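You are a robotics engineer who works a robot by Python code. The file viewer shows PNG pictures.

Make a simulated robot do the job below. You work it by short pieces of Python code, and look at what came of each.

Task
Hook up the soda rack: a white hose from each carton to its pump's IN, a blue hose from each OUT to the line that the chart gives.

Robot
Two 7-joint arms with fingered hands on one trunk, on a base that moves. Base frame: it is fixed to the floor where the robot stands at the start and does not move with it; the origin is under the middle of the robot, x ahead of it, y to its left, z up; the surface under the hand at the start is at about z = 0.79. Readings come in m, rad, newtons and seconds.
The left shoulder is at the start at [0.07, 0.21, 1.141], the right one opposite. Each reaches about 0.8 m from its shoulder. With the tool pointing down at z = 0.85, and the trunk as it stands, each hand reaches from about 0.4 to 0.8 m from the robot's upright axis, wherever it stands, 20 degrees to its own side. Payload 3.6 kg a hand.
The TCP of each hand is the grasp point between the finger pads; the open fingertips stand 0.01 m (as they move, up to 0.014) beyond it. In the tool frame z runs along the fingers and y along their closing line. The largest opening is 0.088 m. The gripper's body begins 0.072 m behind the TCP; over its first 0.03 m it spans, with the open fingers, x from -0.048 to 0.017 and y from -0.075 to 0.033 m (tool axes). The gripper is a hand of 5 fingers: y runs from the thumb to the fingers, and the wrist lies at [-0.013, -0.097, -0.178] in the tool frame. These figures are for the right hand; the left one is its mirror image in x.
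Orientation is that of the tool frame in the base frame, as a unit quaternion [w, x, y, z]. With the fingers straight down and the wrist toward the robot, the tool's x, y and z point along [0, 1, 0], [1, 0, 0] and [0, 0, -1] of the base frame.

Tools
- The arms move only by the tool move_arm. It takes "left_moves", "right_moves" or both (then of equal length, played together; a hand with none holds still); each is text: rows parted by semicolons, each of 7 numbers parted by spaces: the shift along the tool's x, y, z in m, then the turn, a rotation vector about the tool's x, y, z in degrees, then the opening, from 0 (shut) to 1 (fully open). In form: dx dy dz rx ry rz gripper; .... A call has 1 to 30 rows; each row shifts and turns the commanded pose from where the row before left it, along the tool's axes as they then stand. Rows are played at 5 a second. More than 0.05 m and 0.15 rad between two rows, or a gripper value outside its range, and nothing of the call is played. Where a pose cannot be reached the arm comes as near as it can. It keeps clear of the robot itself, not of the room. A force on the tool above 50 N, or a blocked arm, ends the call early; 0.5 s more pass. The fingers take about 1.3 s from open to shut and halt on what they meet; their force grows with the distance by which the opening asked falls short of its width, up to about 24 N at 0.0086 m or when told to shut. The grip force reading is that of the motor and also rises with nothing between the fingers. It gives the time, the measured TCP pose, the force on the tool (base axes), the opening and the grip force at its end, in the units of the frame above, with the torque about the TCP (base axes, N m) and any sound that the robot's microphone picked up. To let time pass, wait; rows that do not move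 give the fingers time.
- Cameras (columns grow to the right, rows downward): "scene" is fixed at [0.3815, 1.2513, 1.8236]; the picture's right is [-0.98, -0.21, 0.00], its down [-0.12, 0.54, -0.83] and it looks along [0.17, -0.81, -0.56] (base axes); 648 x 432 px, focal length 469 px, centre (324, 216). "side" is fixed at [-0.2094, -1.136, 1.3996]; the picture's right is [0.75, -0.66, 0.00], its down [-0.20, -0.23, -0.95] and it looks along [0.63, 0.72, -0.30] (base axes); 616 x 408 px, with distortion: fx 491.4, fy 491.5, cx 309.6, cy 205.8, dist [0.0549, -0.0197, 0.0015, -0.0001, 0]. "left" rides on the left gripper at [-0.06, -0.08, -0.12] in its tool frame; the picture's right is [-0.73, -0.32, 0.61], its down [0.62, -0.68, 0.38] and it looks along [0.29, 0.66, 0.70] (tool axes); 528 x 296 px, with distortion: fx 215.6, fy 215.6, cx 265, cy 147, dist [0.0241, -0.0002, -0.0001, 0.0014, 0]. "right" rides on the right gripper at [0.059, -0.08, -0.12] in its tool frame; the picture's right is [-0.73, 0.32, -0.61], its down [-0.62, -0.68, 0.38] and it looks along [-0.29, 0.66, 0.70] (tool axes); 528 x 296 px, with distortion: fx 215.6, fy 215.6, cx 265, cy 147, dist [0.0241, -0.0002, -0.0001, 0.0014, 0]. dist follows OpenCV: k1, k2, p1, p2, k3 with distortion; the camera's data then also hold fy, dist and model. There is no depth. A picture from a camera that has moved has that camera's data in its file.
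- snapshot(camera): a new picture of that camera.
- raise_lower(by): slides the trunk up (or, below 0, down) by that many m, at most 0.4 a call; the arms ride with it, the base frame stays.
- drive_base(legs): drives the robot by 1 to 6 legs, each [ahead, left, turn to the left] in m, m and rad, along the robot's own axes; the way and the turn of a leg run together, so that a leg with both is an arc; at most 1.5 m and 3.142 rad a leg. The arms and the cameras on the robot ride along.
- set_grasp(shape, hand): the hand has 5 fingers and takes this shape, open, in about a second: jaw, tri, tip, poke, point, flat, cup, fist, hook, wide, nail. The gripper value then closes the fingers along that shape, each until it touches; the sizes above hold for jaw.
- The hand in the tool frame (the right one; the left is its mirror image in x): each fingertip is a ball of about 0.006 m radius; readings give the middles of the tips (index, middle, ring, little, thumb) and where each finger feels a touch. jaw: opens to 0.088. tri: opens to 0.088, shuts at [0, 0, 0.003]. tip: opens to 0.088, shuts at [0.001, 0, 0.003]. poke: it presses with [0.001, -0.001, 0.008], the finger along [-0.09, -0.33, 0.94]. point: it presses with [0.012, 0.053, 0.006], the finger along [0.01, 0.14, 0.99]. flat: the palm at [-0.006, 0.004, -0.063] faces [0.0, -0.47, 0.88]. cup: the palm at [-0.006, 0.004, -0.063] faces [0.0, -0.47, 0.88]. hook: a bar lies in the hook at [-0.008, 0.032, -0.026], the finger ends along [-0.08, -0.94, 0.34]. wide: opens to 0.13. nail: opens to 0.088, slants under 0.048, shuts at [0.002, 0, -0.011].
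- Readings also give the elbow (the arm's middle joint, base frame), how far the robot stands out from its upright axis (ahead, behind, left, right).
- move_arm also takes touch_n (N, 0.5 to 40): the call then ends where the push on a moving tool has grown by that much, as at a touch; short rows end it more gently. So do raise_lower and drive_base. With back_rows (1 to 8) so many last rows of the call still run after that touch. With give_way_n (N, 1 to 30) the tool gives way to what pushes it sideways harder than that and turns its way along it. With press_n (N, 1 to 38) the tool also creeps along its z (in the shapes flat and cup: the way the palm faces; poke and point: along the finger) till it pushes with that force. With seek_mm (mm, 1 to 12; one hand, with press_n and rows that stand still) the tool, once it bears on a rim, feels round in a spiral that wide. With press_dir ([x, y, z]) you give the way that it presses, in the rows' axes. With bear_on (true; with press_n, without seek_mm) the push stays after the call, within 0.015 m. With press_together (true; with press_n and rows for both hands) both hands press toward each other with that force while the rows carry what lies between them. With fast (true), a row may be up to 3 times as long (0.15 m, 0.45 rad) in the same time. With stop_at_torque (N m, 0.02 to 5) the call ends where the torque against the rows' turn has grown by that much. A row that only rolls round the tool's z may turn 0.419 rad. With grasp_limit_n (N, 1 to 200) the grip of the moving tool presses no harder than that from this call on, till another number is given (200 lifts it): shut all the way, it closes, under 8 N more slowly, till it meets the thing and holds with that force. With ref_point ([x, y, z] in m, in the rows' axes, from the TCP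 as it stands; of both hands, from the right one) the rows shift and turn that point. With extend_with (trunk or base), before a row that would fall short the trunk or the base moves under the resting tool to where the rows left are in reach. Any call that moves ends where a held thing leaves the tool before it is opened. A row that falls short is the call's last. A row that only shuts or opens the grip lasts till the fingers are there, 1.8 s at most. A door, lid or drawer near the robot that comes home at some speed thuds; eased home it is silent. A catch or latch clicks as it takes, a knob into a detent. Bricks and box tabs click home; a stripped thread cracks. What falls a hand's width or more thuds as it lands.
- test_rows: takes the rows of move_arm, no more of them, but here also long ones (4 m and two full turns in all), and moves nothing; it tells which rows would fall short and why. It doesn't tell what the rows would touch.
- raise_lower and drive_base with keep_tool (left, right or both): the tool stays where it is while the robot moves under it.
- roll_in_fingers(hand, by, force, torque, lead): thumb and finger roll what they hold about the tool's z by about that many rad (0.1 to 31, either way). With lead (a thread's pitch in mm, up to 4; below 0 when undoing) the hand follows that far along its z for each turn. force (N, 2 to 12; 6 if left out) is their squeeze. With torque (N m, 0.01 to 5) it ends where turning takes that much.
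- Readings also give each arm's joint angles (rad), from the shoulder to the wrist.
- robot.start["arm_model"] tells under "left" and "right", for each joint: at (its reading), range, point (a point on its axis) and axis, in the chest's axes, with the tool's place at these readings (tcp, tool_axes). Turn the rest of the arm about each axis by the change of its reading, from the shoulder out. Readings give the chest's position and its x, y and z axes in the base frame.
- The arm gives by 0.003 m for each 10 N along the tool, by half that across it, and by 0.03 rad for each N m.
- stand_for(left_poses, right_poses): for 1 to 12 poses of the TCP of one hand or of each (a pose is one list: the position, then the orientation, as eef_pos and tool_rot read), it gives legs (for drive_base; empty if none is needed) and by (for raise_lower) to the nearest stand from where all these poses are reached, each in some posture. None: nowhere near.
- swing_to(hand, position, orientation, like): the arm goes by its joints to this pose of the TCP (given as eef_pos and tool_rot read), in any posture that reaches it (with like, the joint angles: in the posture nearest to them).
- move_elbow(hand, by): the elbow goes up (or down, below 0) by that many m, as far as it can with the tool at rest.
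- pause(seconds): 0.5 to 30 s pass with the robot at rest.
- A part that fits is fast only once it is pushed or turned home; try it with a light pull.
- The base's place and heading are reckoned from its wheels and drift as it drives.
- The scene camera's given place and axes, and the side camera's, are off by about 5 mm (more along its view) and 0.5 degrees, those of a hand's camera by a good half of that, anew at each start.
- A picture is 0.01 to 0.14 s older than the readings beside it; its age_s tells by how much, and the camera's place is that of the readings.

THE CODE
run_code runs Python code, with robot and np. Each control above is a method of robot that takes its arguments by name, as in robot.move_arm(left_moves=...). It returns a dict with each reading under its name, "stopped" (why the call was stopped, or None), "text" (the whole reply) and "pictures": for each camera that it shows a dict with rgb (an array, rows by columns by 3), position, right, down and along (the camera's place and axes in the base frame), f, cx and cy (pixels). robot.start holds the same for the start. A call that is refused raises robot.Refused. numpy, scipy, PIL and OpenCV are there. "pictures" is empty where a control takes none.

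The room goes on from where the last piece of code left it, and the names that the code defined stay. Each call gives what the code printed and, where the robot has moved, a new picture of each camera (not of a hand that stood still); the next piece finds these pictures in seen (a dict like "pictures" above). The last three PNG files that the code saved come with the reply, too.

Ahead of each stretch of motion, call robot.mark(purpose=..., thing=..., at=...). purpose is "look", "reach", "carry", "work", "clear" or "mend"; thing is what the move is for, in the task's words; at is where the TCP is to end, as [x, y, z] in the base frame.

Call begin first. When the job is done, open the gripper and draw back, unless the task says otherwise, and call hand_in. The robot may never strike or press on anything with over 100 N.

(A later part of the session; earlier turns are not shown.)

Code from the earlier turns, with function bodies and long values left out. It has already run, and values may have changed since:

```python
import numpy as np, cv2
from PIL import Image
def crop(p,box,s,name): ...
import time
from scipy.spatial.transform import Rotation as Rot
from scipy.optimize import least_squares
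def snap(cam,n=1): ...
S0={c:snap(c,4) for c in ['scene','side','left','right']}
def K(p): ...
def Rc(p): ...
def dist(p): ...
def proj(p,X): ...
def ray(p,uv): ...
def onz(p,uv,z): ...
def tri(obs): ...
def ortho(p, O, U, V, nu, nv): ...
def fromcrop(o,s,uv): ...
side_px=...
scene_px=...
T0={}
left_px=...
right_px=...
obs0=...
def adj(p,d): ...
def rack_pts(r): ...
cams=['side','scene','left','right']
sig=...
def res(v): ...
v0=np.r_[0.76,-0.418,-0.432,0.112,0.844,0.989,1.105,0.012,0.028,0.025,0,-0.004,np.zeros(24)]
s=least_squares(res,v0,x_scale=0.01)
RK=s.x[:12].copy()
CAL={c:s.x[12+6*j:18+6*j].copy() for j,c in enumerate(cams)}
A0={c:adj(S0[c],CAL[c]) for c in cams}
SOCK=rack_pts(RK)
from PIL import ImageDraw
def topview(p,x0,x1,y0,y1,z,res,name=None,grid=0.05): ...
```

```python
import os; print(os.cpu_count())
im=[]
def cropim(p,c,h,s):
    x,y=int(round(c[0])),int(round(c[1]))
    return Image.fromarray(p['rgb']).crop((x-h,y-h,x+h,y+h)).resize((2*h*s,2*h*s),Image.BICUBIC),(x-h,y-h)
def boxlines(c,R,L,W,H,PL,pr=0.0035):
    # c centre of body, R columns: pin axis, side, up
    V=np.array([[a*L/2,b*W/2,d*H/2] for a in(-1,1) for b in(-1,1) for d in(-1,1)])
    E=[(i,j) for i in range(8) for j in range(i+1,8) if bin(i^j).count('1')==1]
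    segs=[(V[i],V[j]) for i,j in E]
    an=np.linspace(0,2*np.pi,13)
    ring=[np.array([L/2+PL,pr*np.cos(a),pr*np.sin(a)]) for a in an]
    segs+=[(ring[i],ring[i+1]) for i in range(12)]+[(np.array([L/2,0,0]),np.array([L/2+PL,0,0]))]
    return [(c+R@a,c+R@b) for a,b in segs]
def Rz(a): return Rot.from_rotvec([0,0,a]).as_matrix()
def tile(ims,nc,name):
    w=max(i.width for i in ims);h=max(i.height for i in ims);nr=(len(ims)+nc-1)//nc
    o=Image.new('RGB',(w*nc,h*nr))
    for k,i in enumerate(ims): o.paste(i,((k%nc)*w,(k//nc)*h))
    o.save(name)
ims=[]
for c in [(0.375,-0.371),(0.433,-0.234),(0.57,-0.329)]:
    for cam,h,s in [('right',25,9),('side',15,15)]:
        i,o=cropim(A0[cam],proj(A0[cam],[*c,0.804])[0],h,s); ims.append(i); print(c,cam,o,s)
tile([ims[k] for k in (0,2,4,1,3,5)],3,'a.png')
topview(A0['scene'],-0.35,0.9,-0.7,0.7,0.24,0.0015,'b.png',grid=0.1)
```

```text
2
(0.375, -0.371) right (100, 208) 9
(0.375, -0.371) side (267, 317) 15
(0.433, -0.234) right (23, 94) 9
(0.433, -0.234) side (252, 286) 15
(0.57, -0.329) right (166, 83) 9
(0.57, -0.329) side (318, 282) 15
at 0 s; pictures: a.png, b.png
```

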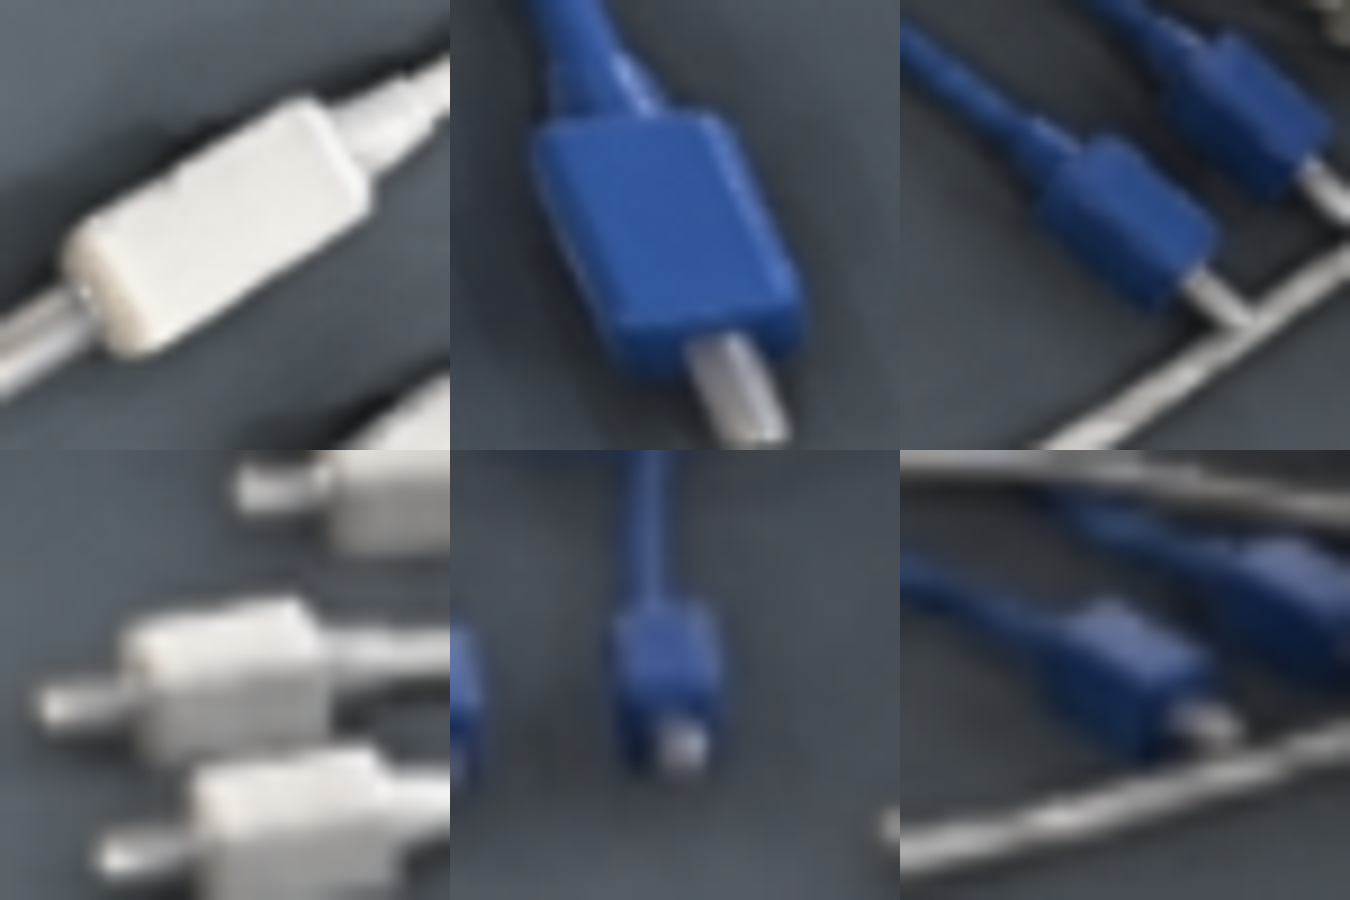

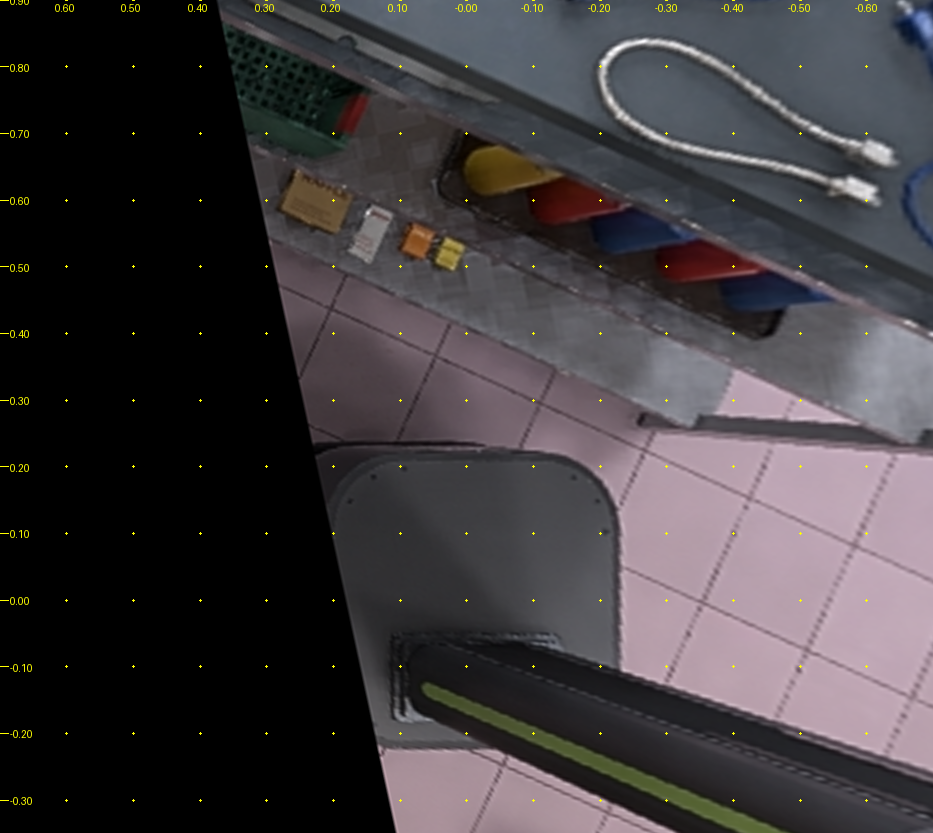

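```python
DIM=dict(L=0.028,W=0.016,H=0.020,PL=0.014,PR=0.003)
SS=6
def plug_polys(c,R,D,campos):
    L,W,H,PL,PR=D['L'],D['W'],D['H'],D['PL'],D['PR']
    an=np.linspace(0,2*np.pi,13)[:-1]
    def ring(x,r): return np.c_[np.full(12,x),r*np.cos(an),r*np.sin(an)]
    cl=R.T@(campos-c)
    pin=[(0,np.r_[ring(L/2,PR),ring(L/2+PL,PR)])]
    boot=[(1,np.r_[ring(-L/2,0.0048),ring(-L/2-0.008,0.0040)]),(1,np.r_[ring(-L/2-0.008,0.0033),ring(-L/2-0.014,0.0033)])]
    h=np.array([L,W,H])/2; faces=[]
    for ax in range(3):
        for sg in(-1,1):
            if sg*cl[ax]>h[ax]:
                o=[i for i in range(3) if i!=ax]; V=np.zeros((4,3)); V[:,ax]=sg*h[ax]
                V[:,o[0]]=np.array([1,1,-1,-1])*h[o[0]]; V[:,o[1]]=np.array([1,-1,-1,1])*h[o[1]]
                faces.append((2+ax,V))
    out=([] if cl[0]>L/2 else pin)+([] if cl[0]<-L/2 else boot)+faces+(pin if cl[0]>L/2 else [])+(boot if cl[0]<-L/2 else [])
    return [(l,c+V@R.T) for l,V in out]
def cover(p,box,c,R,D,sg=0.55):
    x0,y0,x1,y1=box;w,h=x1-x0,y1-y0
    lab=np.full((h*SS,w*SS),255,np.uint8)
    for l,V in plug_polys(c,R,D,p['position']):
        uv=(proj(p,V)-[x0,y0]+0.5)*SS-0.5
        cen=uv.mean(0); dv=uv-cen; uv=uv-0.45*dv/np.maximum(np.linalg.norm(dv,axis=1),1e-6)[:,None]
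        hull=cv2.convexHull(np.round(uv*16).astype(np.int32))
        cv2.fillConvexPoly(lab,hull,int(l),8,4)
    return np.stack([cv2.GaussianBlur(cv2.resize((lab==l).astype(np.float32),(w,h),interpolation=cv2.INTER_AREA),(5,5),sg) for l in range(5)],-1)
class View:
    def __init__(s,p,c,R,D=DIM,pad=3,excl=None):
        s.p=p; uv=proj(p,np.concatenate([V for l,V in plug_polys(c,R,D,p['position'])]))
        Hh,Ww=p['rgb'].shape[:2]
        s.box=(max(0,int(uv[:,0].min())-pad-2),max(0,int(uv[:,1].min())-pad-2),min(Ww,int(uv[:,0].max())+pad+3),min(Hh,int(uv[:,1].max())+pad+3))
        x0,y0,x1,y1=s.box; s.img=p['rgb'][y0:y1,x0:x1].astype(float)
        cv=cover(p,s.box,c,R,D); m=(cv[...,[0,2,3,4]].sum(-1)>0.3).astype(np.uint8)
        s.m=cv2.dilate(m,cv2.getStructuringElement(cv2.MORPH_ELLIPSE,(2*pad+1,2*pad+1)))>0
        if excl is not None: s.m&=~excl[y0:y1,x0:x1]
        yy,xx=np.nonzero(s.m); s.xy=np.c_[np.ones(len(xx)),(xx-xx.mean())/20,(yy-yy.mean())/20]; s.y=s.img[s.m]
    def res(s,c,R,D=DIM):
        cv=cover(s.p,s.box,c,R,D)[s.m]; bg=1-cv.sum(1)
        A=np.c_[cv,bg[:,None]*s.xy]; co=np.linalg.solve(A.T@A+1e-3*np.eye(8),A.T@s.y)
        return (A@co-s.y).ravel()
def gn(f,x,steps,it=8):
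    x=np.array(x,float);steps=np.array(steps,float);r=f(x)
    for k in range(it):
        J=np.stack([(f(x+np.eye(len(x))[i]*steps[i])-f(x-np.eye(len(x))[i]*steps[i]))/2 for i in range(len(x))],1)
        d=-np.linalg.solve(J.T@J+1e-6*np.eye(len(x)),J.T@r)*steps; best=None
        for a in(2,1,0.5):
            r2=f(x+a*d)
            if best is None or r2@r2<best[1]@best[1]: best=(x+a*d,r2)
        if best[1]@best[1]>=r@r: break
        x,r=best
    return x,np.sqrt(np.mean(r**2))
def overlay(p,c,R,h=25,s=9,D=DIM):
    i,o=cropim(p,proj(p,c)[0],h,s); d=ImageDraw.Draw(i)
    for a,b in boxlines(c,R,D['L'],D['W'],D['H'],D['PL'],D['PR']):
        uv=(proj(p,[a,b])-o+0.5)*s-0.5; d.line([tuple(uv[0]),tuple(uv[1])],fill=(255,0,0))
    return i
ims=[];ims2=[]
for c0,yaw in [((0.375,-0.371),160),((0.433,-0.234),-120),((0.570,-0.329),-90),((0.453,-0.311),152)]:
    x=np.r_[c0,0.804,np.radians(yaw),0.028,0.016,0.02,0.014,0.003,0,0]
    for rep in range(2):
        mk=lambda x:dict(zip(['L','W','H','PL','PR'],x[4:9]))
        v1=View(A0['right'],x[:3],Rz(x[3]),mk(x)); v2=View(A0['side'],x[:3],Rz(x[3]),mk(x),pad=2)
        sr=A0['side']['right']
        f=lambda x:np.r_[v1.res(x[:3],Rz(x[3]),mk(x)),v2.res(x[:3]+sr*x[9],Rz(x[3]),mk(x)),x[9]*1e4,x[10]*1e4]
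        x,e=gn(f,x,[4e-4]*3+[.02]+[5e-4]*4+[3e-4,4e-4,4e-4])
    print(x,np.degrees(x[3]),e)
    ims.append(overlay(A0['right'],x[:3],Rz(x[3]),25,7,mk(x))); ims2.append(overlay(A0['side'],x[:3]+sr*x[9],Rz(x[3]),17,10,mk(x)))
tile(ims+ims2,4,'a.png')
```

```text
[ 0.3757 -0.3701  0.8042  2.7222  0.0261  0.0166  0.0114  0.0148  0.0033 -0.002   0.    ] 155.97093643952635 15.061559181099287
[ 0.4318 -0.2357  0.8037 -2.1271  0.027   0.0154  0.0144  0.0128  0.0026 -0.0006  0.    ] -121.87437264943068 10.769001251071067
[ 0.5709 -0.3287  0.8036 -1.5904  0.029   0.0158  0.015   0.0166  0.0029 -0.001   0.    ] -91.1254189263353 17.262302790100634
[ 0.4534 -0.3114  0.8044  2.5872  0.0261  0.0163  0.0118  0.0143  0.0034 -0.0018  0.    ] 148.232889083811 15.109478058774128
at 0 s; pictures: a.png
```

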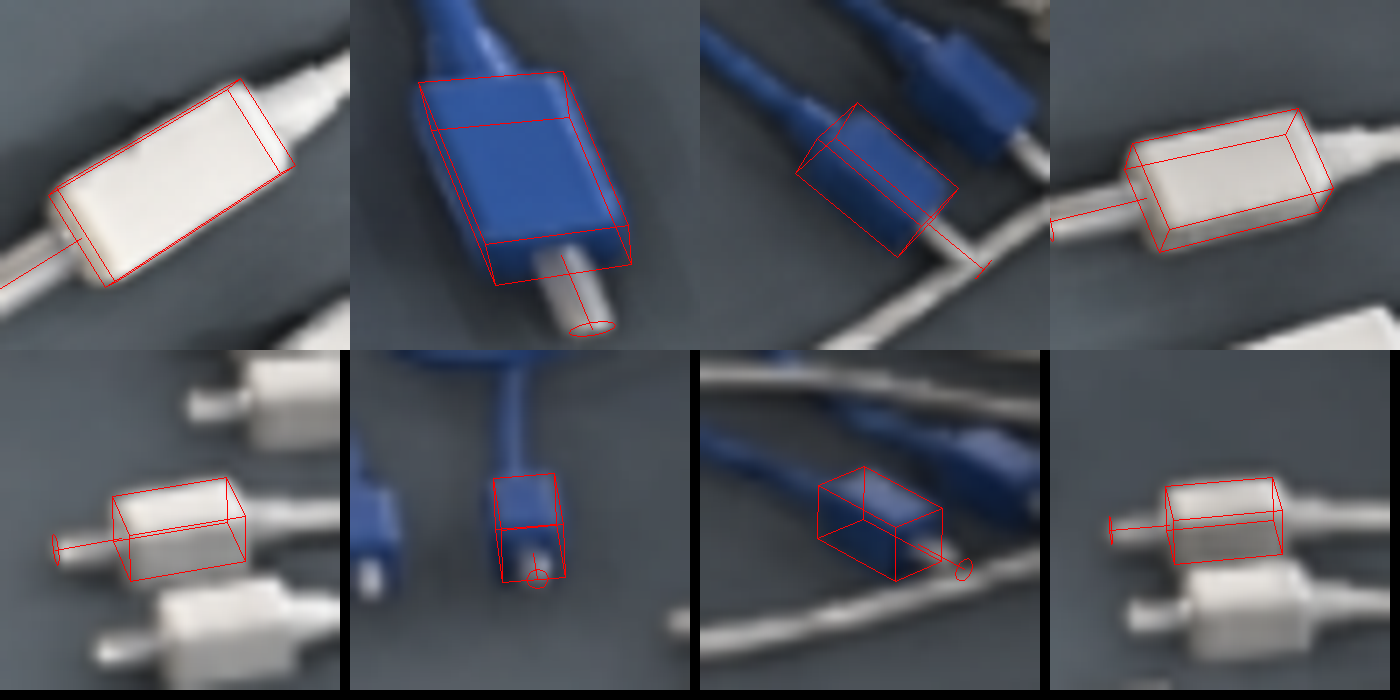

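```python
DIM.update(L=0.027,W=0.016,H=0.014,PL=0.014,PR=0.003)
AM=robot.start['arm_model']
MOD={h:dict(at=np.array(AM[h]['at']),rng=np.array(AM[h]['range']),pt=np.array(AM[h]['point']),ax=np.array(AM[h]['axis'])/np.linalg.norm(AM[h]['axis'],axis=1)[:,None],tcp=np.array(AM[h]['tcp']),R=Rot.from_matrix(np.array(AM[h]['tool_axes']).T).as_matrix()) for h in AM}
def skew(a): return np.array([[0,-a[2],a[1]],[a[2],0,-a[0]],[-a[1],a[0],0]])
for h in MOD:
    MOD[h]['K']=[skew(a) for a in MOD[h]['ax']]; MOD[h]['K2']=[k@k for k in MOD[h]['K']]
I3=np.eye(3)
def fk(h,q):
    m=MOD[h];R=I3;t=np.zeros(3);pts=np.empty((7,3));axs=np.empty((7,3));d=q-m['at'];sn=np.sin(d);cs=1-np.cos(d)
    for i in range(7):
        pts[i]=R@m['pt'][i]+t;axs[i]=R@m['ax'][i]
        R=R@(I3+sn[i]*m['K'][i]+cs[i]*m['K2'][i]); t=pts[i]-R@m['pt'][i]
    return R@m['tcp']+t,R@m['R'],pts,axs
def rv(R): return cv2.Rodrigues(R)[0].ravel()
def Rv(v): return cv2.Rodrigues(np.array(v,float))[0]
def ik(h,p,R,q,it=30,null=0.05):
    rng=MOD[h]['rng'];mid=rng.mean(1);hw=(rng[:,1]-rng[:,0])/2;q=q.copy()
    for k in range(it):
        x,Rr,pts,axs=fk(h,q); e=np.r_[p-x,0.3*rv(R@Rr.T)]
        J=np.r_[np.cross(axs,x-pts).T,0.3*axs.T]; Ji=J.T@np.linalg.inv(J@J.T+1e-4*np.eye(6))
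        u=(q-mid)/hw; g=-u**5/hw*(null if k<it-4 else 0)*10
        dq=Ji@e+(np.eye(7)-Ji@J)@g; n=np.abs(dq).max()
        if n>0.3:dq*=0.3/n
        q=np.clip(q+dq,rng[:,0],rng[:,1])
    x,Rr,pts,axs=fk(h,q)
    return q,np.linalg.norm(p-x)+0.3*np.linalg.norm(rv(R@Rr.T)),pts
def margin(h,q):
    rng=MOD[h]['rng'];m=np.minimum(q-rng[:,0],rng[:,1]-q); m[3]=min(m[3],q[3]-0.3); return m.min()
def q2R(q): return Rot.from_quat([q[1],q[2],q[3],q[0]]).as_matrix()
def R2q(R): q=Rot.from_matrix(R).as_quat(); return [q[3],q[0],q[1],q[2]]
def Rx(a): return Rv([a,0,0])
def Ry(a): return Rv([0,a,0])
TH=np.radians(38)
def Rgrip(h,th=None):
    # tool axes in the plug's axes (pin, left, up)
    th=TH if th is None else th
    z=np.array([np.sin(th),0,-np.cos(th)]); x=np.array([np.cos(th),0,np.sin(th)])*(1 if h=='right' else -1)
    return np.c_[x,np.cross(z,x),z]
# rack frame
YAW=RK[2]; RO=np.array([RK[0],RK[1],0]); RR=Rz(YAW)
def w2r(X): return (np.array(X,float)-RO)@RR
def r2w(X): return np.array(X,float)@RR.T+RO
SK={k:w2r(v) for k,v in SOCK.items()}
PL0={'W1a':(0.453,-0.311,149),'W1b':(0.432,-0.345,152),'W2a':(0.376,-0.370,157),'W2b':(0.360,-0.407,158),'W3a':(0.393,-0.473,162),'W3b':(0.381,-0.511,163),
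'W4a':(0.700,-0.318,-61),'W4b':(0.665,-0.338,-59),'B1a':(0.611,-0.331,-92),'B1b':(0.571,-0.329,-91),'B2a':(0.695,0.012,30),'B2b':(0.715,-0.022,28),
'B3a':(0.432,-0.236,-122),'B3b':(0.397,-0.216,-120),'W5a':(0.568,0.054,-115),'W5b':(0.531,0.07,-115),'B4a':(0.765,0.333,95),'B4b':(0.725,0.328,97),'B5a':(0.853,0.568,100),'B5b':(0.812,0.564,98)}
for k,v in PL0.items(): print(k,w2r([v[0],v[1],0.804]).round(3),round((v[2]-np.degrees(YAW)+180)%360-180))
print('robot',w2r([0,0,0]),'table edge',w2r([[0.235,-0.485,0.8],[0.76,0.70,0.8]]),'shelf',w2r([[0.54,0.29,0.24],[0.27,-0.3,0.24]]))
ims=[]
for c in ['right','left']:
    for cam in['scene','side']:
        uv=proj(A0[cam],S0[c]['position'])[0]; i,o=cropim(A0[cam],uv,50,6); d=ImageDraw.Draw(i); u=(uv-o+.5)*6; d.ellipse([u[0]-4,u[1]-4,u[0]+4,u[1]+4],outline=(255,0,0)); ims.append(i)
tile(ims,2,'a.png')
```

```text
W1a [-0.324 -0.04   0.804] 173
W1b [-0.329 -0.079  0.804] 176
W2a [-0.37  -0.125  0.804] -179
W2b [-0.369 -0.166  0.804] -178
W3a [-0.312 -0.212  0.804] -174
W3b [-0.307 -0.252  0.804] -173
W4a [-0.096  0.056  0.804] -37
W4b [-0.12   0.023  0.804] -35
B1a [-0.172  0.007  0.804] -68
B1b [-0.209 -0.008  0.804] -67
B2a [-0.237  0.354  0.804] 54
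B2b [-0.205  0.332  0.804] 52
B3a [-0.374  0.02   0.804] -98
B3b [-0.414  0.024  0.804] -96
W5a [-0.37   0.34   0.804] -91
W5b [-0.41   0.339  0.804] -91
B4a [-0.305  0.676  0.804] 119
B4b [-0.34   0.655  0.804] 121
B5a [-0.322  0.926  0.804] 124
B5b [-0.358  0.905  0.804] 122
robot [-0.865   0.0568  0.    ] table edge [[-0.451  -0.2882  0.8   ]
 [-0.4612  1.0079  0.8   ]] shelf [[-0.4926  0.5436  0.24  ]
 [-0.4954 -0.1052  0.24  ]]
at 0 s; pictures: a.png
```

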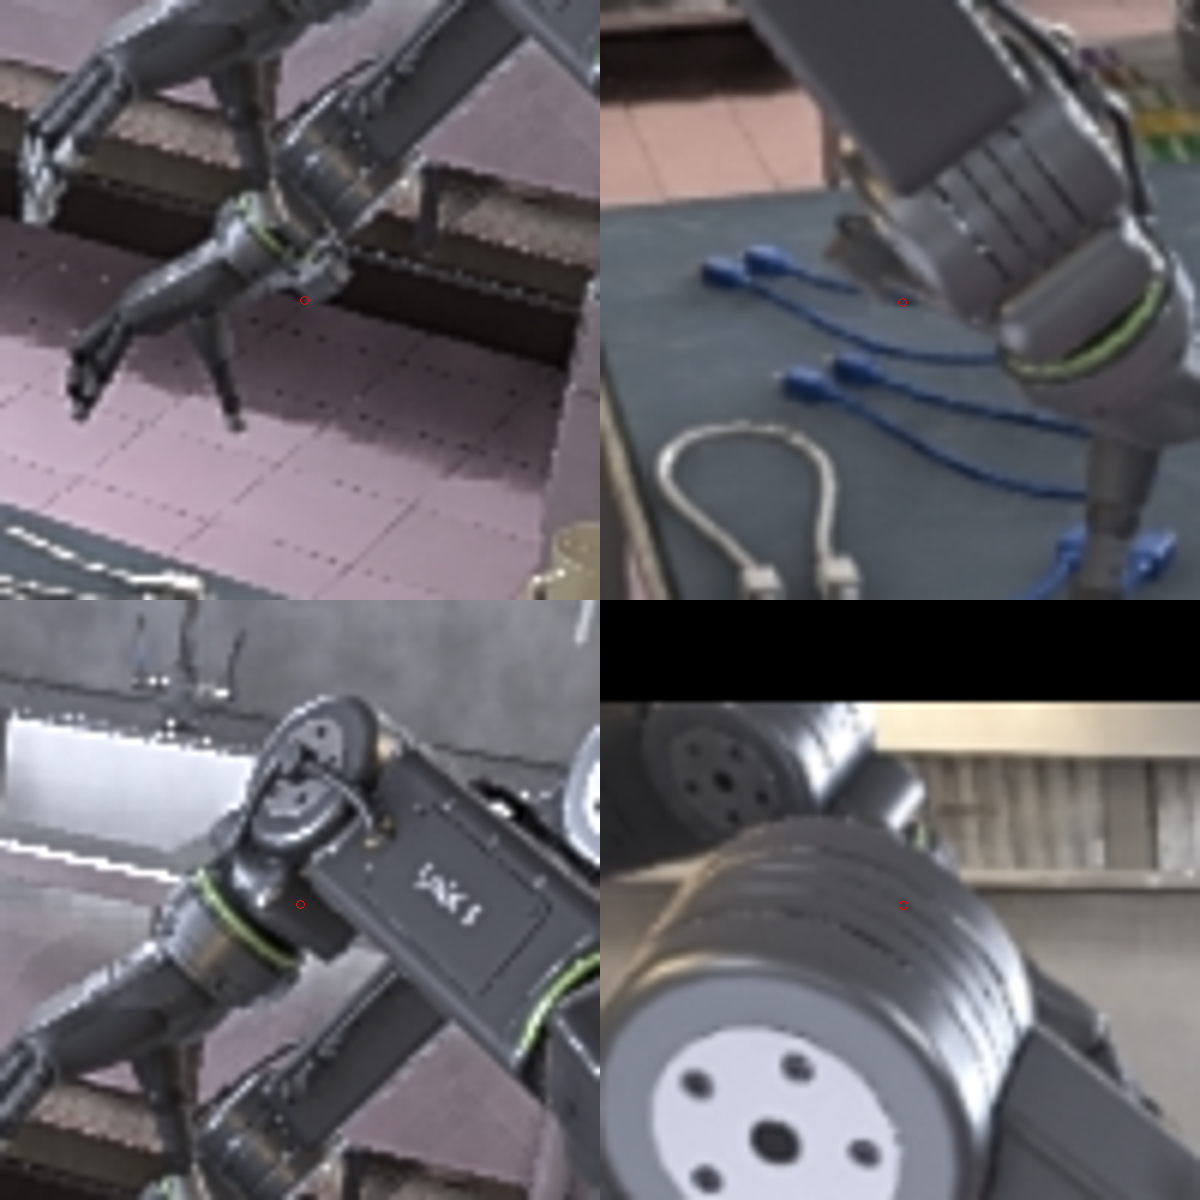

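```python
print('leg foot',w2r(onz(A0['scene'],[(421,343)],0.0)))
for z in(0.1,0.15,0.2): print(z,w2r(onz(A0['scene'],proj(A0['scene'],[[0.54,0.29,0.24],[0.27,-0.3,0.24]]),z)))
rs=np.random.RandomState(0)
def to_chest(B,p,R):
    # B=(n,t,heading,chest z) in the rack frame
    Rb=Rz(B[2]); return Rb.T@(np.array(p)-[B[0],B[1],B[3]]),Rb.T@R
def Rtool(h,psi,roll=0,th=None,pitch=0): return Rz(np.radians(psi))@Ry(np.radians(pitch))@Rx(np.radians(roll)*(1 if h=='right' else -1))@Rgrip(h,th)
SEED=[np.array(s) for s in [[-0.105,2.56,-0.585,2.208,1.107,0.047,1.236],[1.5,0.6,-1,1.5,1,0,0],[1.0,0.5,-0.5,1.2,0,0.5,-1.5],[1.8,0.3,-1.5,1.2,0,-0.8,0],[1.0,0.3,0,1.5,0,0,1.5],[1.0,1.0,-0.5,1.5,1.5,0.8,0],[1.0,1.0,-0.5,1.5,-1.5,-0.8,0]]]
def sols(h,B,p,R):
    pc,Rc_=to_chest(B,p,R);out=[]
    for s in SEED:
        q,e,pts=ik(h,pc,Rc_,s.astype(float),it=30)
        if e<0.002: out.append((margin(h,q),q,pts[3]))
    return sorted(out,key=lambda a:-a[0])
t0=time.time()
for roll in(0,35):
  for sock,(nn,zz) in {'C':(-0.02,0.842),'L':(0.008,1.10)}.items():
    for cz in (1.14,1.3):
      for dt in(-0.25,-0.1,0.05,0.2,0.35):
        s=sols('right',(-0.72,dt,0,cz),[nn,0,zz],Rtool('right',0,roll))
        print(roll,sock,cz,dt,[(round(m,2),q.round(1).tolist(),e.round(2).tolist()) for m,q,e in s[:1]])
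print(time.time()-t0)
```

```text
leg foot [[-0.4793 -0.2012  0.    ]]
0.1 [[-0.4447  0.4718  0.1   ]
 [-0.4478 -0.2344  0.1   ]]
0.15 [[-0.4618  0.4975  0.15  ]
 [-0.4648 -0.1882  0.15  ]]
0.2 [[-0.4789  0.5231  0.2   ]
 [-0.4818 -0.1421  0.2   ]]
0 C 1.14 -0.25 []
0 C 1.14 -0.1 []
0 C 1.14 0.05 [(np.float64(0.1), [1.4, -0.3, -2.2, 0.4, -2.0, 1.3, -0.4], [0.35, -0.1, -0.07])]
0 C 1.14 0.2 [(np.float64(0.18), [1.6, 0.2, -2.3, 1.0, -2.1, 1.2, -0.2], [0.37, -0.25, -0.02])]
0 C 1.14 0.35 [(np.float64(0.31), [0.7, -0.1, 0.3, 1.1, -0.8, -1.1, 1.6], [0.3, -0.2, -0.21])]
0 C 1.3 -0.25 []
0 C 1.3 -0.1 []
0 C 1.3 0.05 []
0 C 1.3 0.2 []
0 C 1.3 0.35 []
0 L 1.14 -0.25 []
0 L 1.14 -0.1 []
0 L 1.14 0.05 []
0 L 1.14 0.2 [(np.float64(0.08), [2.1, 0.1, -2.3, 0.9, -1.7, 1.3, -0.6], [0.35, -0.23, 0.13])]
0 L 1.14 0.35 [(np.float64(0.16), [2.0, 0.5, -2.2, 1.0, -1.9, 1.2, -0.8], [0.33, -0.33, 0.11])]
0 L 1.3 -0.25 []
0 L 1.3 -0.1 []
0 L 1.3 0.05 [(np.float64(-0.11), [1.5, -0.4, -2.1, 0.2, -2.0, 1.3, -0.6], [0.34, -0.08, -0.03])]
0 L 1.3 0.2 [(np.float64(0.15), [1.8, 0.2, -2.3, 1.0, -2.0, 1.3, -0.4], [0.37, -0.24, 0.04])]
0 L 1.3 0.35 [(np.float64(0.26), [1.7, 0.5, -2.1, 1.1, -2.2, 1.2, -0.5], [0.35, -0.34, 0.02])]
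35 C 1.14 -0.25 []
35 C 1.14 -0.1 []
35 C 1.14 0.05 [(np.float64(0.47), [1.6, 0.1, -2.1, 1.0, -1.9, 0.9, -0.1], [0.38, -0.22, -0.02])]
35 C 1.14 0.2 [(np.float64(0.5), [1.5, 0.5, -1.9, 1.2, -2.0, 0.9, -0.3], [0.35, -0.34, -0.03])]
35 C 1.14 0.35 [(np.float64(0.65), [1.5, 0.7, -1.9, 1.0, -1.8, 0.8, -0.7], [0.31, -0.4, -0.03])]
35 C 1.3 -0.25 []
35 C 1.3 -0.1 []
35 C 1.3 0.05 []
35 C 1.3 0.2 [(np.float64(0.25), [1.2, 0.2, -2.0, 0.6, -1.9, 0.6, -0.4], [0.34, -0.25, -0.13])]
35 C 1.3 0.35 []
35 L 1.14 -0.25 []
35 L 1.14 -0.1 []
35 L 1.14 0.05 [(np.float64(0.19), [2.0, 0.0, -2.1, 0.7, -1.3, 1.2, -0.5], [0.36, -0.19, 0.11])]
35 L 1.14 0.2 [(np.float64(0.26), [2.0, 0.4, -2.1, 1.0, -1.4, 1.2, -0.6], [0.34, -0.3, 0.12])]
35 L 1.14 0.35 [(np.float64(0.26), [2.0, 0.6, -2.0, 0.8, -1.4, 1.1, -1.0], [0.32, -0.36, 0.09])]
35 L 1.3 -0.25 []
35 L 1.3 -0.1 []
35 L 1.3 0.05 [(np.float64(0.37), [1.7, 0.1, -2.0, 0.9, -1.7, 1.0, -0.3], [0.37, -0.21, 0.03])]
35 L 1.3 0.2 [(np.float64(0.45), [1.7, 0.5, -2.0, 1.1, -1.7, 1.0, -0.4], [0.35, -0.32, 0.03])]
35 L 1.3 0.35 [(np.float64(0.5), [1.7, 0.7, -1.9, 0.9, -1.6, 0.9, -0.8], [0.32, -0.38, 0.02])]
2.545328378677368
at 0 s; pictures: none, as the robot has not moved
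```

```python
def fk_b(h,q):
    # batched
    m=MOD[h];N=len(q);R=np.broadcast_to(I3,(N,3,3));t=np.zeros((N,3));pts=np.empty((N,7,3));axs=np.empty((N,7,3));d=q-m['at'];sn=np.sin(d);cs=1-np.cos(d)
    for i in range(7):
        pts[:,i]=R@m['pt'][i]+t;axs[:,i]=R@m['ax'][i]
        R=R@(I3+sn[:,i,None,None]*m['K'][i]+cs[:,i,None,None]*m['K2'][i]); t=pts[:,i]-R@m['pt'][i]
    return R@m['tcp']+t,R@m['R'],pts,axs
def ik_b(h,p,R,q,it=30,null=0.3):
    rng=MOD[h]['rng'];mid=rng.mean(1);hw=(rng[:,1]-rng[:,0])/2;q=q.copy()
    for k in range(it+1):
        x,Rr,pts,axs=fk_b(h,q); e=np.c_[p-x,0.3*Rot.from_matrix(R@Rr.transpose(0,2,1)).as_rotvec()]
        if k==it: break
        J=np.concatenate([np.cross(axs,x[:,None]-pts),0.3*axs],2).transpose(0,2,1); Jt=J.transpose(0,2,1)
        Ji=Jt@np.linalg.inv(J@Jt+1e-4*np.eye(6))
        g=(np.exp(-(q-rng[:,0])/0.25)-np.exp(-(rng[:,1]-q)/0.25))*(null if k<it-3 else 0)
        dq=(Ji@e[...,None])[...,0]+g-(Ji@(J@g[...,None]))[...,0]; n=np.abs(dq).max(1,keepdims=True)
        q=np.clip(q+dq*np.minimum(1,0.35/np.maximum(n,1e-9)),rng[:,0],rng[:,1])
    err=np.linalg.norm(e,axis=1); m=np.minimum(q-rng[:,0],rng[:,1]-q); m[:,3]=np.minimum(m[:,3],q[:,3]-0.3)
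    return q,np.where(err<0.003,m.min(1),-err*10),pts
def chest_b(Bs,p,R):
    Rb=Rot.from_rotvec(np.c_[np.zeros((len(Bs),2)),Bs[:,2]]).as_matrix().transpose(0,2,1)
    return (Rb@(np.array(p)-Bs[:,[0,1,3]])[...,None])[...,0],Rb@R
def nbase(hd,gap=0.035): return -0.465-gap-(0.105*(abs(np.cos(hd))+abs(np.sin(hd)))+0.125)
def mirror(q): return np.array(q)
def pathposes(keys,step=0.06,astep=18):
    # keys: (p,psi,roll)
    out=[keys[0]]
    for a,b in zip(keys[:-1],keys[1:]):
        n=int(np.ceil(max(np.linalg.norm(np.subtract(b[0],a[0]))/step,abs(b[1]-a[1])/astep,abs(b[2]-a[2])/astep,1)))
        out+=[(np.array(a[0])+(np.array(b[0])-a[0])*k/n,a[1]+(b[1]-a[1])*k/n,a[2]+(b[2]-a[2])*k/n) for k in range(1,n+1)]
    return out
def evalpath(h,Bs,keys,seed,th=None):
    q=np.tile(np.array(seed,float),(len(Bs),1));ms=[];qs=[]
    for i,(p,psi,roll) in enumerate(pathposes(keys)):
        pc,Rc_=chest_b(Bs,p,Rtool(h,psi,roll,th)); q,m,pts=ik_b(h,pc,Rc_,q,it=30 if i==0 else 7); ms.append(m);qs.append(q)
    return np.array(ms),np.array(qs)
Bs=np.array([(nbase(np.radians(hd))-dn,t,np.radians(hd),cz) for hd in(0,12,24,36,48) for dn in(0,) for t in np.arange(-0.25,0.31,0.05) for cz in(1.05,1.12,1.19,1.26)])
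jobs=[((-0.312,-0.212),186,'C5'),((-0.37,-0.125),181,'C4'),((-0.307,-0.252),187,'I4'),((-0.324,-0.04),173,'C3'),((-0.329,-0.079),176,'I5')]
t0=time.time()
for roll in (15,35):
    tot=[]
    for pl,psi,s in jobs:
        keys=[(SK[s]+[-0.02,0,0],0,roll),(SK[s]+[-0.07,0,0.02],0,roll),((pl[0],pl[1],0.87),psi,0),((pl[0],pl[1],0.804),psi,0)]
        ms,qs=evalpath('right',Bs,keys,[1.5,0.5,-1.9,1.2,-2.0,0.9,-0.3]); tot.append(ms.min(0))
    tot=np.array(tot); o=np.argsort(-tot.min(0))[:6]
    for i in o: print(roll,Bs[i].round(2),tot[:,i].round(2))
    print(np.c_[qs[:,o[0]].round(1),ms[:,o[0]].round(2)])
print(time.time()-t0)
```

```text
15 [-0.77 -0.    0.84  1.19] [-0.04 -0.24 -1.02 -0.28  0.04]
15 [-0.77  0.1   0.84  1.19] [-1.35  0.   -1.45 -0.2   0.06]
15 [-0.77  0.05  0.84  1.19] [-0.46 -0.22 -1.55 -0.19  0.1 ]
15 [-0.77  0.1   0.84  1.26] [-1.13 -1.73 -1.54 -2.   -1.16]
15 [-0.77  0.05  0.84  1.26] [-1.5  -1.77 -1.34 -2.1  -1.55]
15 [-0.77  0.15  0.84  1.19] [-1.29 -0.03 -2.15 -0.16  0.01]
[[ 1.2   1.7  -1.5   1.6  -2.3   1.3  -0.4   0.09]
 [ 1.1   1.9  -1.3   1.9  -2.2   1.4  -0.3   0.04]
 [ 1.    2.   -1.3   2.   -2.3   1.1  -0.4   0.34]
 [ 0.9   2.1  -1.4   2.1  -2.4   0.8  -0.5   0.4 ]
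 [ 1.    2.2  -1.6   2.1  -2.5   0.5  -0.7   0.37]
 [ 1.    2.2  -1.7   2.1  -2.5   0.2  -1.    0.35]
 [ 0.8   2.2  -1.7   2.1  -2.4  -0.1  -1.2   0.37]
 [ 0.6   2.1  -1.6   2.   -2.4  -0.4  -1.4   0.43]
 [ 0.3   2.1  -1.5   1.9  -2.5  -0.6  -1.5   0.36]
 [ 0.1   2.   -1.3   1.9  -2.6  -0.7  -1.7   0.25]
 [-0.2   2.   -1.    1.8  -2.7  -0.9  -1.8   0.16]
 [-0.6   2.1  -0.7   1.8  -2.7  -0.9  -1.9   0.14]
 [-0.9   2.   -0.5   1.7  -2.7  -0.9  -2.    0.2 ]
 [-1.1   2.   -0.3   1.7  -2.7  -0.9  -2.    0.09]]
35 [-0.76 -0.25  0.42  1.05] [-1.87 -0.83 -2.23 -0.73 -0.86]
35 [-0.77 -0.25  0.63  1.05] [-1.82 -0.81 -2.36 -0.58 -0.75]
35 [-0.77 -0.05  0.84  1.26] [-2.17 -2.01 -2.44 -1.98 -2.05]
35 [-0.77 -0.25  0.84  1.05] [-2.74 -1.54 -2.32 -0.65 -1.03]
35 [-0.77 -0.2   0.84  1.05] [-2.36 -1.98 -2.91 -1.09 -1.72]
35 [-0.77 -0.2   0.63  1.05] [-2.51 -1.14 -2.96 -0.68 -0.9 ]
[[ 2.1   0.4  -2.2   1.1  -1.5   1.3  -0.2   0.16]
 [ 2.2   0.5  -2.2   1.3  -1.5   1.3  -0.    0.13]
 [ 2.2   0.6  -2.2   1.5  -1.6   1.2  -0.2   0.22]
 [ 2.2   0.7  -2.2   1.7  -1.6   1.1  -0.4   0.3 ]
 [ 2.2   0.8  -2.1   1.8  -1.7   1.   -0.7   0.39]
 [ 2.1   0.8  -2.1   1.8  -1.7   0.9  -0.9   0.48]
 [ 2.    0.9  -2.    1.9  -1.7   0.8  -1.3   0.55]
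 [ 1.9   0.9  -2.    1.9  -1.6   0.7  -1.7   0.62]
 [ 1.8   0.9  -1.9   1.8  -1.4   0.7  -2.1   0.67]
 [ 1.7   0.9  -1.7   1.8  -1.2   0.7  -2.6   0.42]
 [ 1.5   0.8  -1.5   1.7  -1.1   0.9  -3.    0.04]
 [ 1.2   0.6  -1.2   1.6  -1.2   1.2  -3.   -0.62]
 [ 1.    0.6  -1.    1.5  -1.3   1.3  -3.   -0.69]
 [ 0.9   0.5  -1.    1.5  -1.4   1.3  -3.   -0.86]]
2.8636581897735596
at 0 s; pictures: none, as the robot has not moved
```

```python
Bs=np.array([(nbase(np.radians(hd))-dn,t,np.radians(hd),cz) for hd in(0,12,24,36,48,60,75,90) for dn in(0,) for t in np.arange(-0.25,0.31,0.05) for cz in(1.05,1.12,1.19,1.26)])
t0=time.time()
for seed in([1.5,0.5,-1.9,1.2,-2.0,0.9,-0.3],[1.2,0.5,-1.2,1.2,0.6,-0.9,2.3]):
  for roll in (0,25,50):
    tot=[];Q=[]
    for pl,psi,s in jobs:
        keys=[(SK[s]+[-0.02,0,0],0,roll),(SK[s]+[-0.07,0,0.02],0,roll),((pl[0],pl[1],0.87),psi,0),((pl[0],pl[1],0.804),psi,0)]
        ms,qs=evalpath('right',Bs,keys,seed); tot.append(ms.min(0));Q.append((ms,qs))
    tot=np.array(tot); o=np.argsort(-tot.min(0))[:5]
    for i in o: print(roll,Bs[i].round(2),tot[:,i].round(2))
    ms,qs=Q[0]
    print(np.c_[qs[:,o[0]].round(1),ms[:,o[0]].round(2)][[0,4,8,-1]])
print(time.time()-t0)
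```

```text
0 [-0.77  0.05  1.05  1.12] [-0.49 -0.68 -0.88 -1.25 -0.7 ]
0 [-0.76 -0.25  0.42  1.19] [-0.97 -0.53 -1.34 -1.18 -0.2 ]
0 [-0.77  0.1   0.84  1.19] [-1.34 -1.25 -1.39 -0.96  0.04]
0 [-0.77  0.1   0.84  1.12] [-0.67 -0.25 -1.46 -1.04  0.1 ]
0 [-0.77 -0.05  0.84  1.19] [-1.06 -1.25 -1.45 -1.14 -1.48]
[[ 0.9   2.   -1.7   1.6  -2.4   1.   -0.    0.41]
 [ 1.4   2.6  -2.    1.9  -2.7   0.3  -0.9  -0.28]
 [ 0.8   2.2  -2.3   1.4  -2.5  -1.2  -1.6   0.23]
 [-0.3   1.8  -1.7   1.3  -2.7  -1.4  -2.4  -0.22]]
25 [-0.77 -0.    1.05  1.19] [ 0.01  0.04 -0.08  0.    0.12]
25 [-0.77 -0.05  1.05  1.19] [ 0.03 -0.09  0.02 -0.1   0.13]
25 [-0.75 -0.15  1.31  1.19] [-0.19 -0.44  0.   -0.43 -0.1 ]
25 [-0.75 -0.1   1.31  1.19] [-0.3  -0.31 -0.26 -0.43 -0.52]
25 [-0.77 -0.1   1.05  1.19] [ 0.05 -0.11 -0.54  0.    0.13]
[[ 1.1   1.9  -2.    1.5  -2.2   0.6   0.1   0.59]
 [ 1.2   2.3  -2.2   1.8  -2.6   0.1  -0.7   0.24]
 [ 0.7   2.   -2.3   1.5  -2.4  -1.   -1.6   0.31]
 [-0.3   1.7  -1.4   1.3  -2.8  -1.3  -2.3   0.04]]
50 [-0.75 -0.25  1.31  1.19] [0.16 0.18 0.2  0.16 0.22]
50 [-0.75 -0.15  1.31  1.26] [ 0.03  0.02  0.15 -0.23  0.21]
50 [-0.73 -0.2   1.57  1.19] [-0.24 -0.24 -0.23  0.13 -0.14]
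50 [-0.73 -0.25  1.57  1.19] [-0.08  0.03 -0.04  0.11 -0.29]
50 [-0.75 -0.2   1.31  1.26] [ 0.05 -0.17  0.17 -0.39  0.15]
[[ 1.1   2.   -2.    1.7  -2.3   0.5   0.6   0.52]
 [ 1.    2.2  -2.    2.   -2.6   0.2  -0.1   0.29]
 [ 0.8   2.2  -2.    2.   -2.4  -0.4  -1.4   0.39]
 [-0.2   1.8  -1.3   1.7  -2.6  -0.9  -2.1   0.22]]
0 [-0.76 -0.    0.42  1.26] [-0.25 -0.75 -0.76 -0.83 -0.56]
0 [-0.76 -0.05  0.42  1.26] [-0.53 -0.86 -0.77 -0.61 -0.65]
0 [-0.76 -0.1   0.42  1.26] [-0.72 -0.87 -0.76 -0.54 -0.74]
0 [-0.76  0.05  0.42  1.26] [-0.48 -0.58 -0.8  -0.88 -0.44]
0 [-0.76 -0.    0.42  1.12] [-0.61 -0.89 -0.78 -0.9  -0.39]
[[ 0.7   0.7  -0.8   1.    0.   -1.3   2.6   0.13]
 [ 0.    1.3  -0.6   1.7   0.   -0.7   2.5   0.52]
 [-0.    1.4  -0.6   1.4  -0.4   0.6   2.3   0.73]
 [ 0.8   1.   -1.5   1.   -0.7   1.4   1.6   0.01]]
25 [-0.76 -0.    0.42  1.26] [-0.27  0.02 -0.31 -0.15  0.06]
25 [-0.75 -0.    0.21  1.26] [-0.23  0.05 -0.38 -0.04  0.06]
25 [-0.73 -0.05  0.    1.12] [-0.18 -0.23 -0.4  -0.4   0.08]
25 [-0.75 -0.05  0.21  1.19] [-0.09 -0.44 -0.33 -0.43  0.01]
25 [-0.75 -0.1   0.21  1.26] [ 0.04 -0.04 -0.46 -0.49 -0.14]
[[ 0.6   0.8  -0.7   1.1   0.4  -1.    2.6   0.37]
 [ 0.1   1.3  -0.7   1.6   0.7  -0.5   2.1   0.88]
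 [ 0.1   1.3  -0.6   1.4   2.4  -0.7  -0.5   0.5 ]
 [ 0.7   1.   -1.4   1.    2.3  -1.4  -1.5   0.  ]]
50 [-0.77 -0.05  0.63  1.26] [ 0.06  0.27  0.    0.15 -0.05]
50 [-0.76 -0.1   0.42  1.26] [ 0.03  0.21 -0.11  0.2   0.06]
50 [-0.77 -0.1   0.63  1.26] [ 0.06  0.19 -0.11  0.13 -0.13]
50 [-0.75 -0.1   0.21  1.19] [ 0.02  0.09 -0.16  0.09  0.02]
50 [-0.75 -0.05  0.21  1.26] [-0.05  0.22 -0.2   0.08  0.15]
[[ 0.3   1.1  -0.6   1.2   1.   -0.7   2.7   0.33]
 [-0.3   1.5  -0.4   1.6   1.6  -0.3   1.7   0.83]
 [-0.2   1.6  -0.6   1.5   2.8  -0.6  -0.6   0.1 ]
 [ 0.2   1.2  -0.9   1.1   2.3  -1.3  -1.4   0.07]]
11.617595911026001
at 0 s; pictures: none, as the robot has not moved
```

```python
ST=robot.start
def cur(h,st=None):
    st=st or ST; return np.array(st[h+'_eef_pos']),q2R(st[h+'_tool_rot'])
def rows_text(p0,R0,poses,g):
    out=[];p,R=p0,R0
    for k,(p1,R1) in enumerate(poses):
        d=R.T@(p1-p);w=np.degrees(rv(R.T@R1)); gg=g[k] if np.ndim(g) else g
        out.append(' '.join(f'{v:.5f}' for v in d)+' '+' '.join(f'{v:.4f}' for v in w)+f' {gg:.4f}');p,R=p1,R1
    return '; '.join(out)
def emul(h,B,keys,th=None,verbose=False):
    # test from an imagined stand B
    c=np.array(ST['chest position']);Rb=Rz(ST['robot x, y, heading'][2]);poses=[]
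    for p,psi,roll in pathposes(keys,0.3,50):
        pc,Rc_=to_chest(B,p,Rtool(h,psi,roll,th)); poses.append((c+Rb@pc,Rb@Rc_))
    r=robot.test_rows(**{h+'_moves':rows_text(*cur(h),poses,0.3)})
    return r
def jobkeys(pl,psi,s,roll): return [((pl[0],pl[1],0.87),psi,0),((pl[0],pl[1],0.804),psi,0),((pl[0],pl[1],0.87),psi,0),(SK[s]+[-0.07,0,0.02],0,roll),(SK[s]+[-0.02,0,0],0,roll)]
for B in[(-0.76,-0.1,0.42,1.22),(-0.77,-0.05,0.63,1.22),(-0.75,-0.25,1.31,1.19)]:
    t0=time.time(); r=emul('right',B,jobkeys(*jobs[0],45)); print(time.time()-t0,r)
```

```text
0.8346350193023682 {'stopped': None, 'text': 'right hand would fall short: row 1, 2, 3, 4, 7, 8 (row 1: joint 1 at its end (1 is at the shoulder); short by 0.02 m and 0.122 rad; another posture of the arm reaches the last pose; with extend_with the robot looks for a place from which the rows are in reach)\nright fingertips at the last pose, as now bent (base frame): [[0.616, -0.451, 0.73], [0.609, -0.442, 0.723], [0.599, -0.432, 0.718], [0.58, -0.426, 0.723], [0.641, -0.384, 0.798]]', 'right hand would fall short': 'row 1, 2, 3, 4, 7, 8 (row 1: joint 1 at its end (1 is at the shoulder); short by 0.02 m and 0.122 rad; another posture of the arm reaches the last pose; with extend_with the robot looks for a place from which the rows are in reach)', 'right fingertips at the last pose, as now bent (base frame)': [[0.616, -0.451, 0.73], [0.609, -0.442, 0.723], [0.599, -0.432, 0.718], [0.58, -0.426, 0.723], [0.641, -0.384, 0.798]], 'pictures': {}}
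0.7966203689575195 {'stopped': None, 'text': 'every row is in reach\nright fingertips at the last pose, as now bent (base frame): [[0.487, -0.616, 0.73], [0.482, -0.605, 0.722], [0.474, -0.594, 0.718], [0.457, -0.583, 0.723], [0.526, -0.555, 0.798]]', 'every row is in reach': '', 'right fingertips at the last pose, as now bent (base frame)': [[0.487, -0.616, 0.73], [0.482, -0.605, 0.722], [0.474, -0.594, 0.718], [0.457, -0.583, 0.723], [0.526, -0.555, 0.798]], 'pictures': {}}
0.26224398612976074 {'stopped': None, 'text': 'every row is in reach\nright fingertips at the last pose, as now bent (base frame): [[0.181, -0.714, 0.759], [0.184, -0.703, 0.752], [0.185, -0.689, 0.748], [0.178, -0.67, 0.752], [0.249, -0.691, 0.828]]', 'every row is in reach': '', 'right fingertips at the last pose, as now bent (base frame)': [[0.181, -0.714, 0.759], [0.184, -0.703, 0.752], [0.185, -0.689, 0.748], [0.178, -0.67, 0.752], [0.249, -0.691, 0.828]], 'pictures': {}}
at 0 s; pictures: scene, side
```

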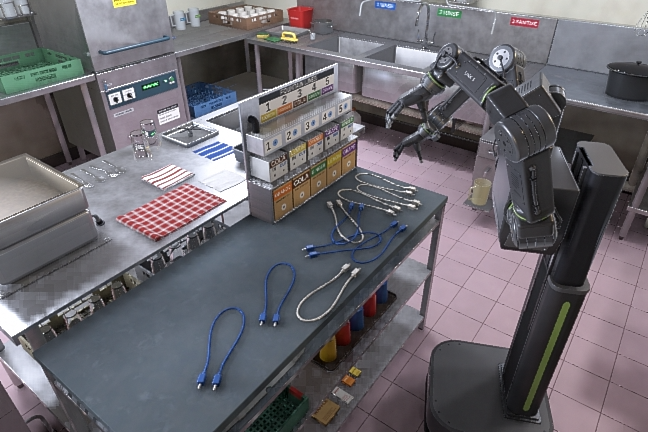

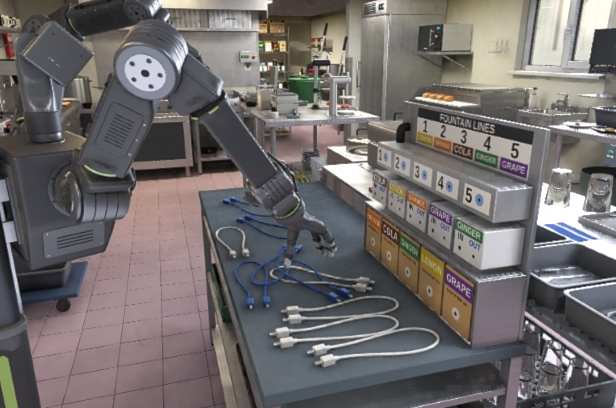

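```python
robot.mark(purpose='reach',thing='white hose',at=r2w([-0.312,-0.212,0.804]).tolist())
ST=robot.set_grasp(shape='tip',hand='right'); print(ST['text'])
p=snap('side',2); i,o=cropim(p,proj(p,ST['right_eef_pos'])[0]+[-10,-25],55,8); 
p=snap('scene',2); j,o=cropim(p,proj(p,ST['right_eef_pos'])[0]+[10,-15],40,11); tile([i,j],2,'a.png')
```

```text
time_s: 0.9
left_eef_pos: [0.4105, 0.0376, 1.3152]
left_tool_rot: [-0.001, 0.706, 0.708, 0.0]
left_contact_force: [-0.5, -0.1, 0.6]
left_wrist_torque: [0.0, -0.01, 0.0]
left_gripper_width: 0.088
left_grip_force: 0.1
left_shape: jaw
left_fingertips: [[-0.0047, 0.0495, 0.0019], [0.0089, 0.0498, 0.0024], [0.0241, 0.0497, -0.0003], [0.0359, 0.0483, -0.0152], [-0.0003, -0.0497, 0.001]]
left_joint angles: [2.861, 0.361, -1.998, 1.609, 2.169, -1.412, 1.068]
left_elbow: [0.1649, 0.2941, 1.4253]
right_eef_pos: [0.4053, -0.4137, 0.983]
right_tool_rot: [-0.002, 0.707, 0.707, 0.001]
right_contact_force: [-0.1, -0.1, 0.6]
right_wrist_torque: [-0.04, 0.0, -0.02]
right_gripper_width: 0.088
right_grip_force: 0.0
right_shape: tip
right_fingertips: [[-0.0008, 0.0489, 0.0024], [-0.007, -0.0031, -0.0352], [-0.0216, -0.0058, -0.0426], [-0.0312, -0.0069, -0.0468], [0.0002, -0.0499, 0.0018]]
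right_joint angles: [-0.108, 2.564, -0.586, 2.206, 1.108, 0.054, 1.237]
right_elbow: [0.119, -0.3909, 1.3832]
trunk travel left (down, up): [-0.676, 0.264]
robot x, y, heading: [0.0016, -0.0002, -0.002]
stands out: [0.474, 0.267, 0.364, 0.481]
chest position: [0.0015, -0.0012, 1.14]
chest axes: [[1.0, 0.0, -0.0017], [0.0, 1.0, 0.001], [0.0017, -0.001, 1.0]]
at 1 s; pictures: scene, side, a.png
```

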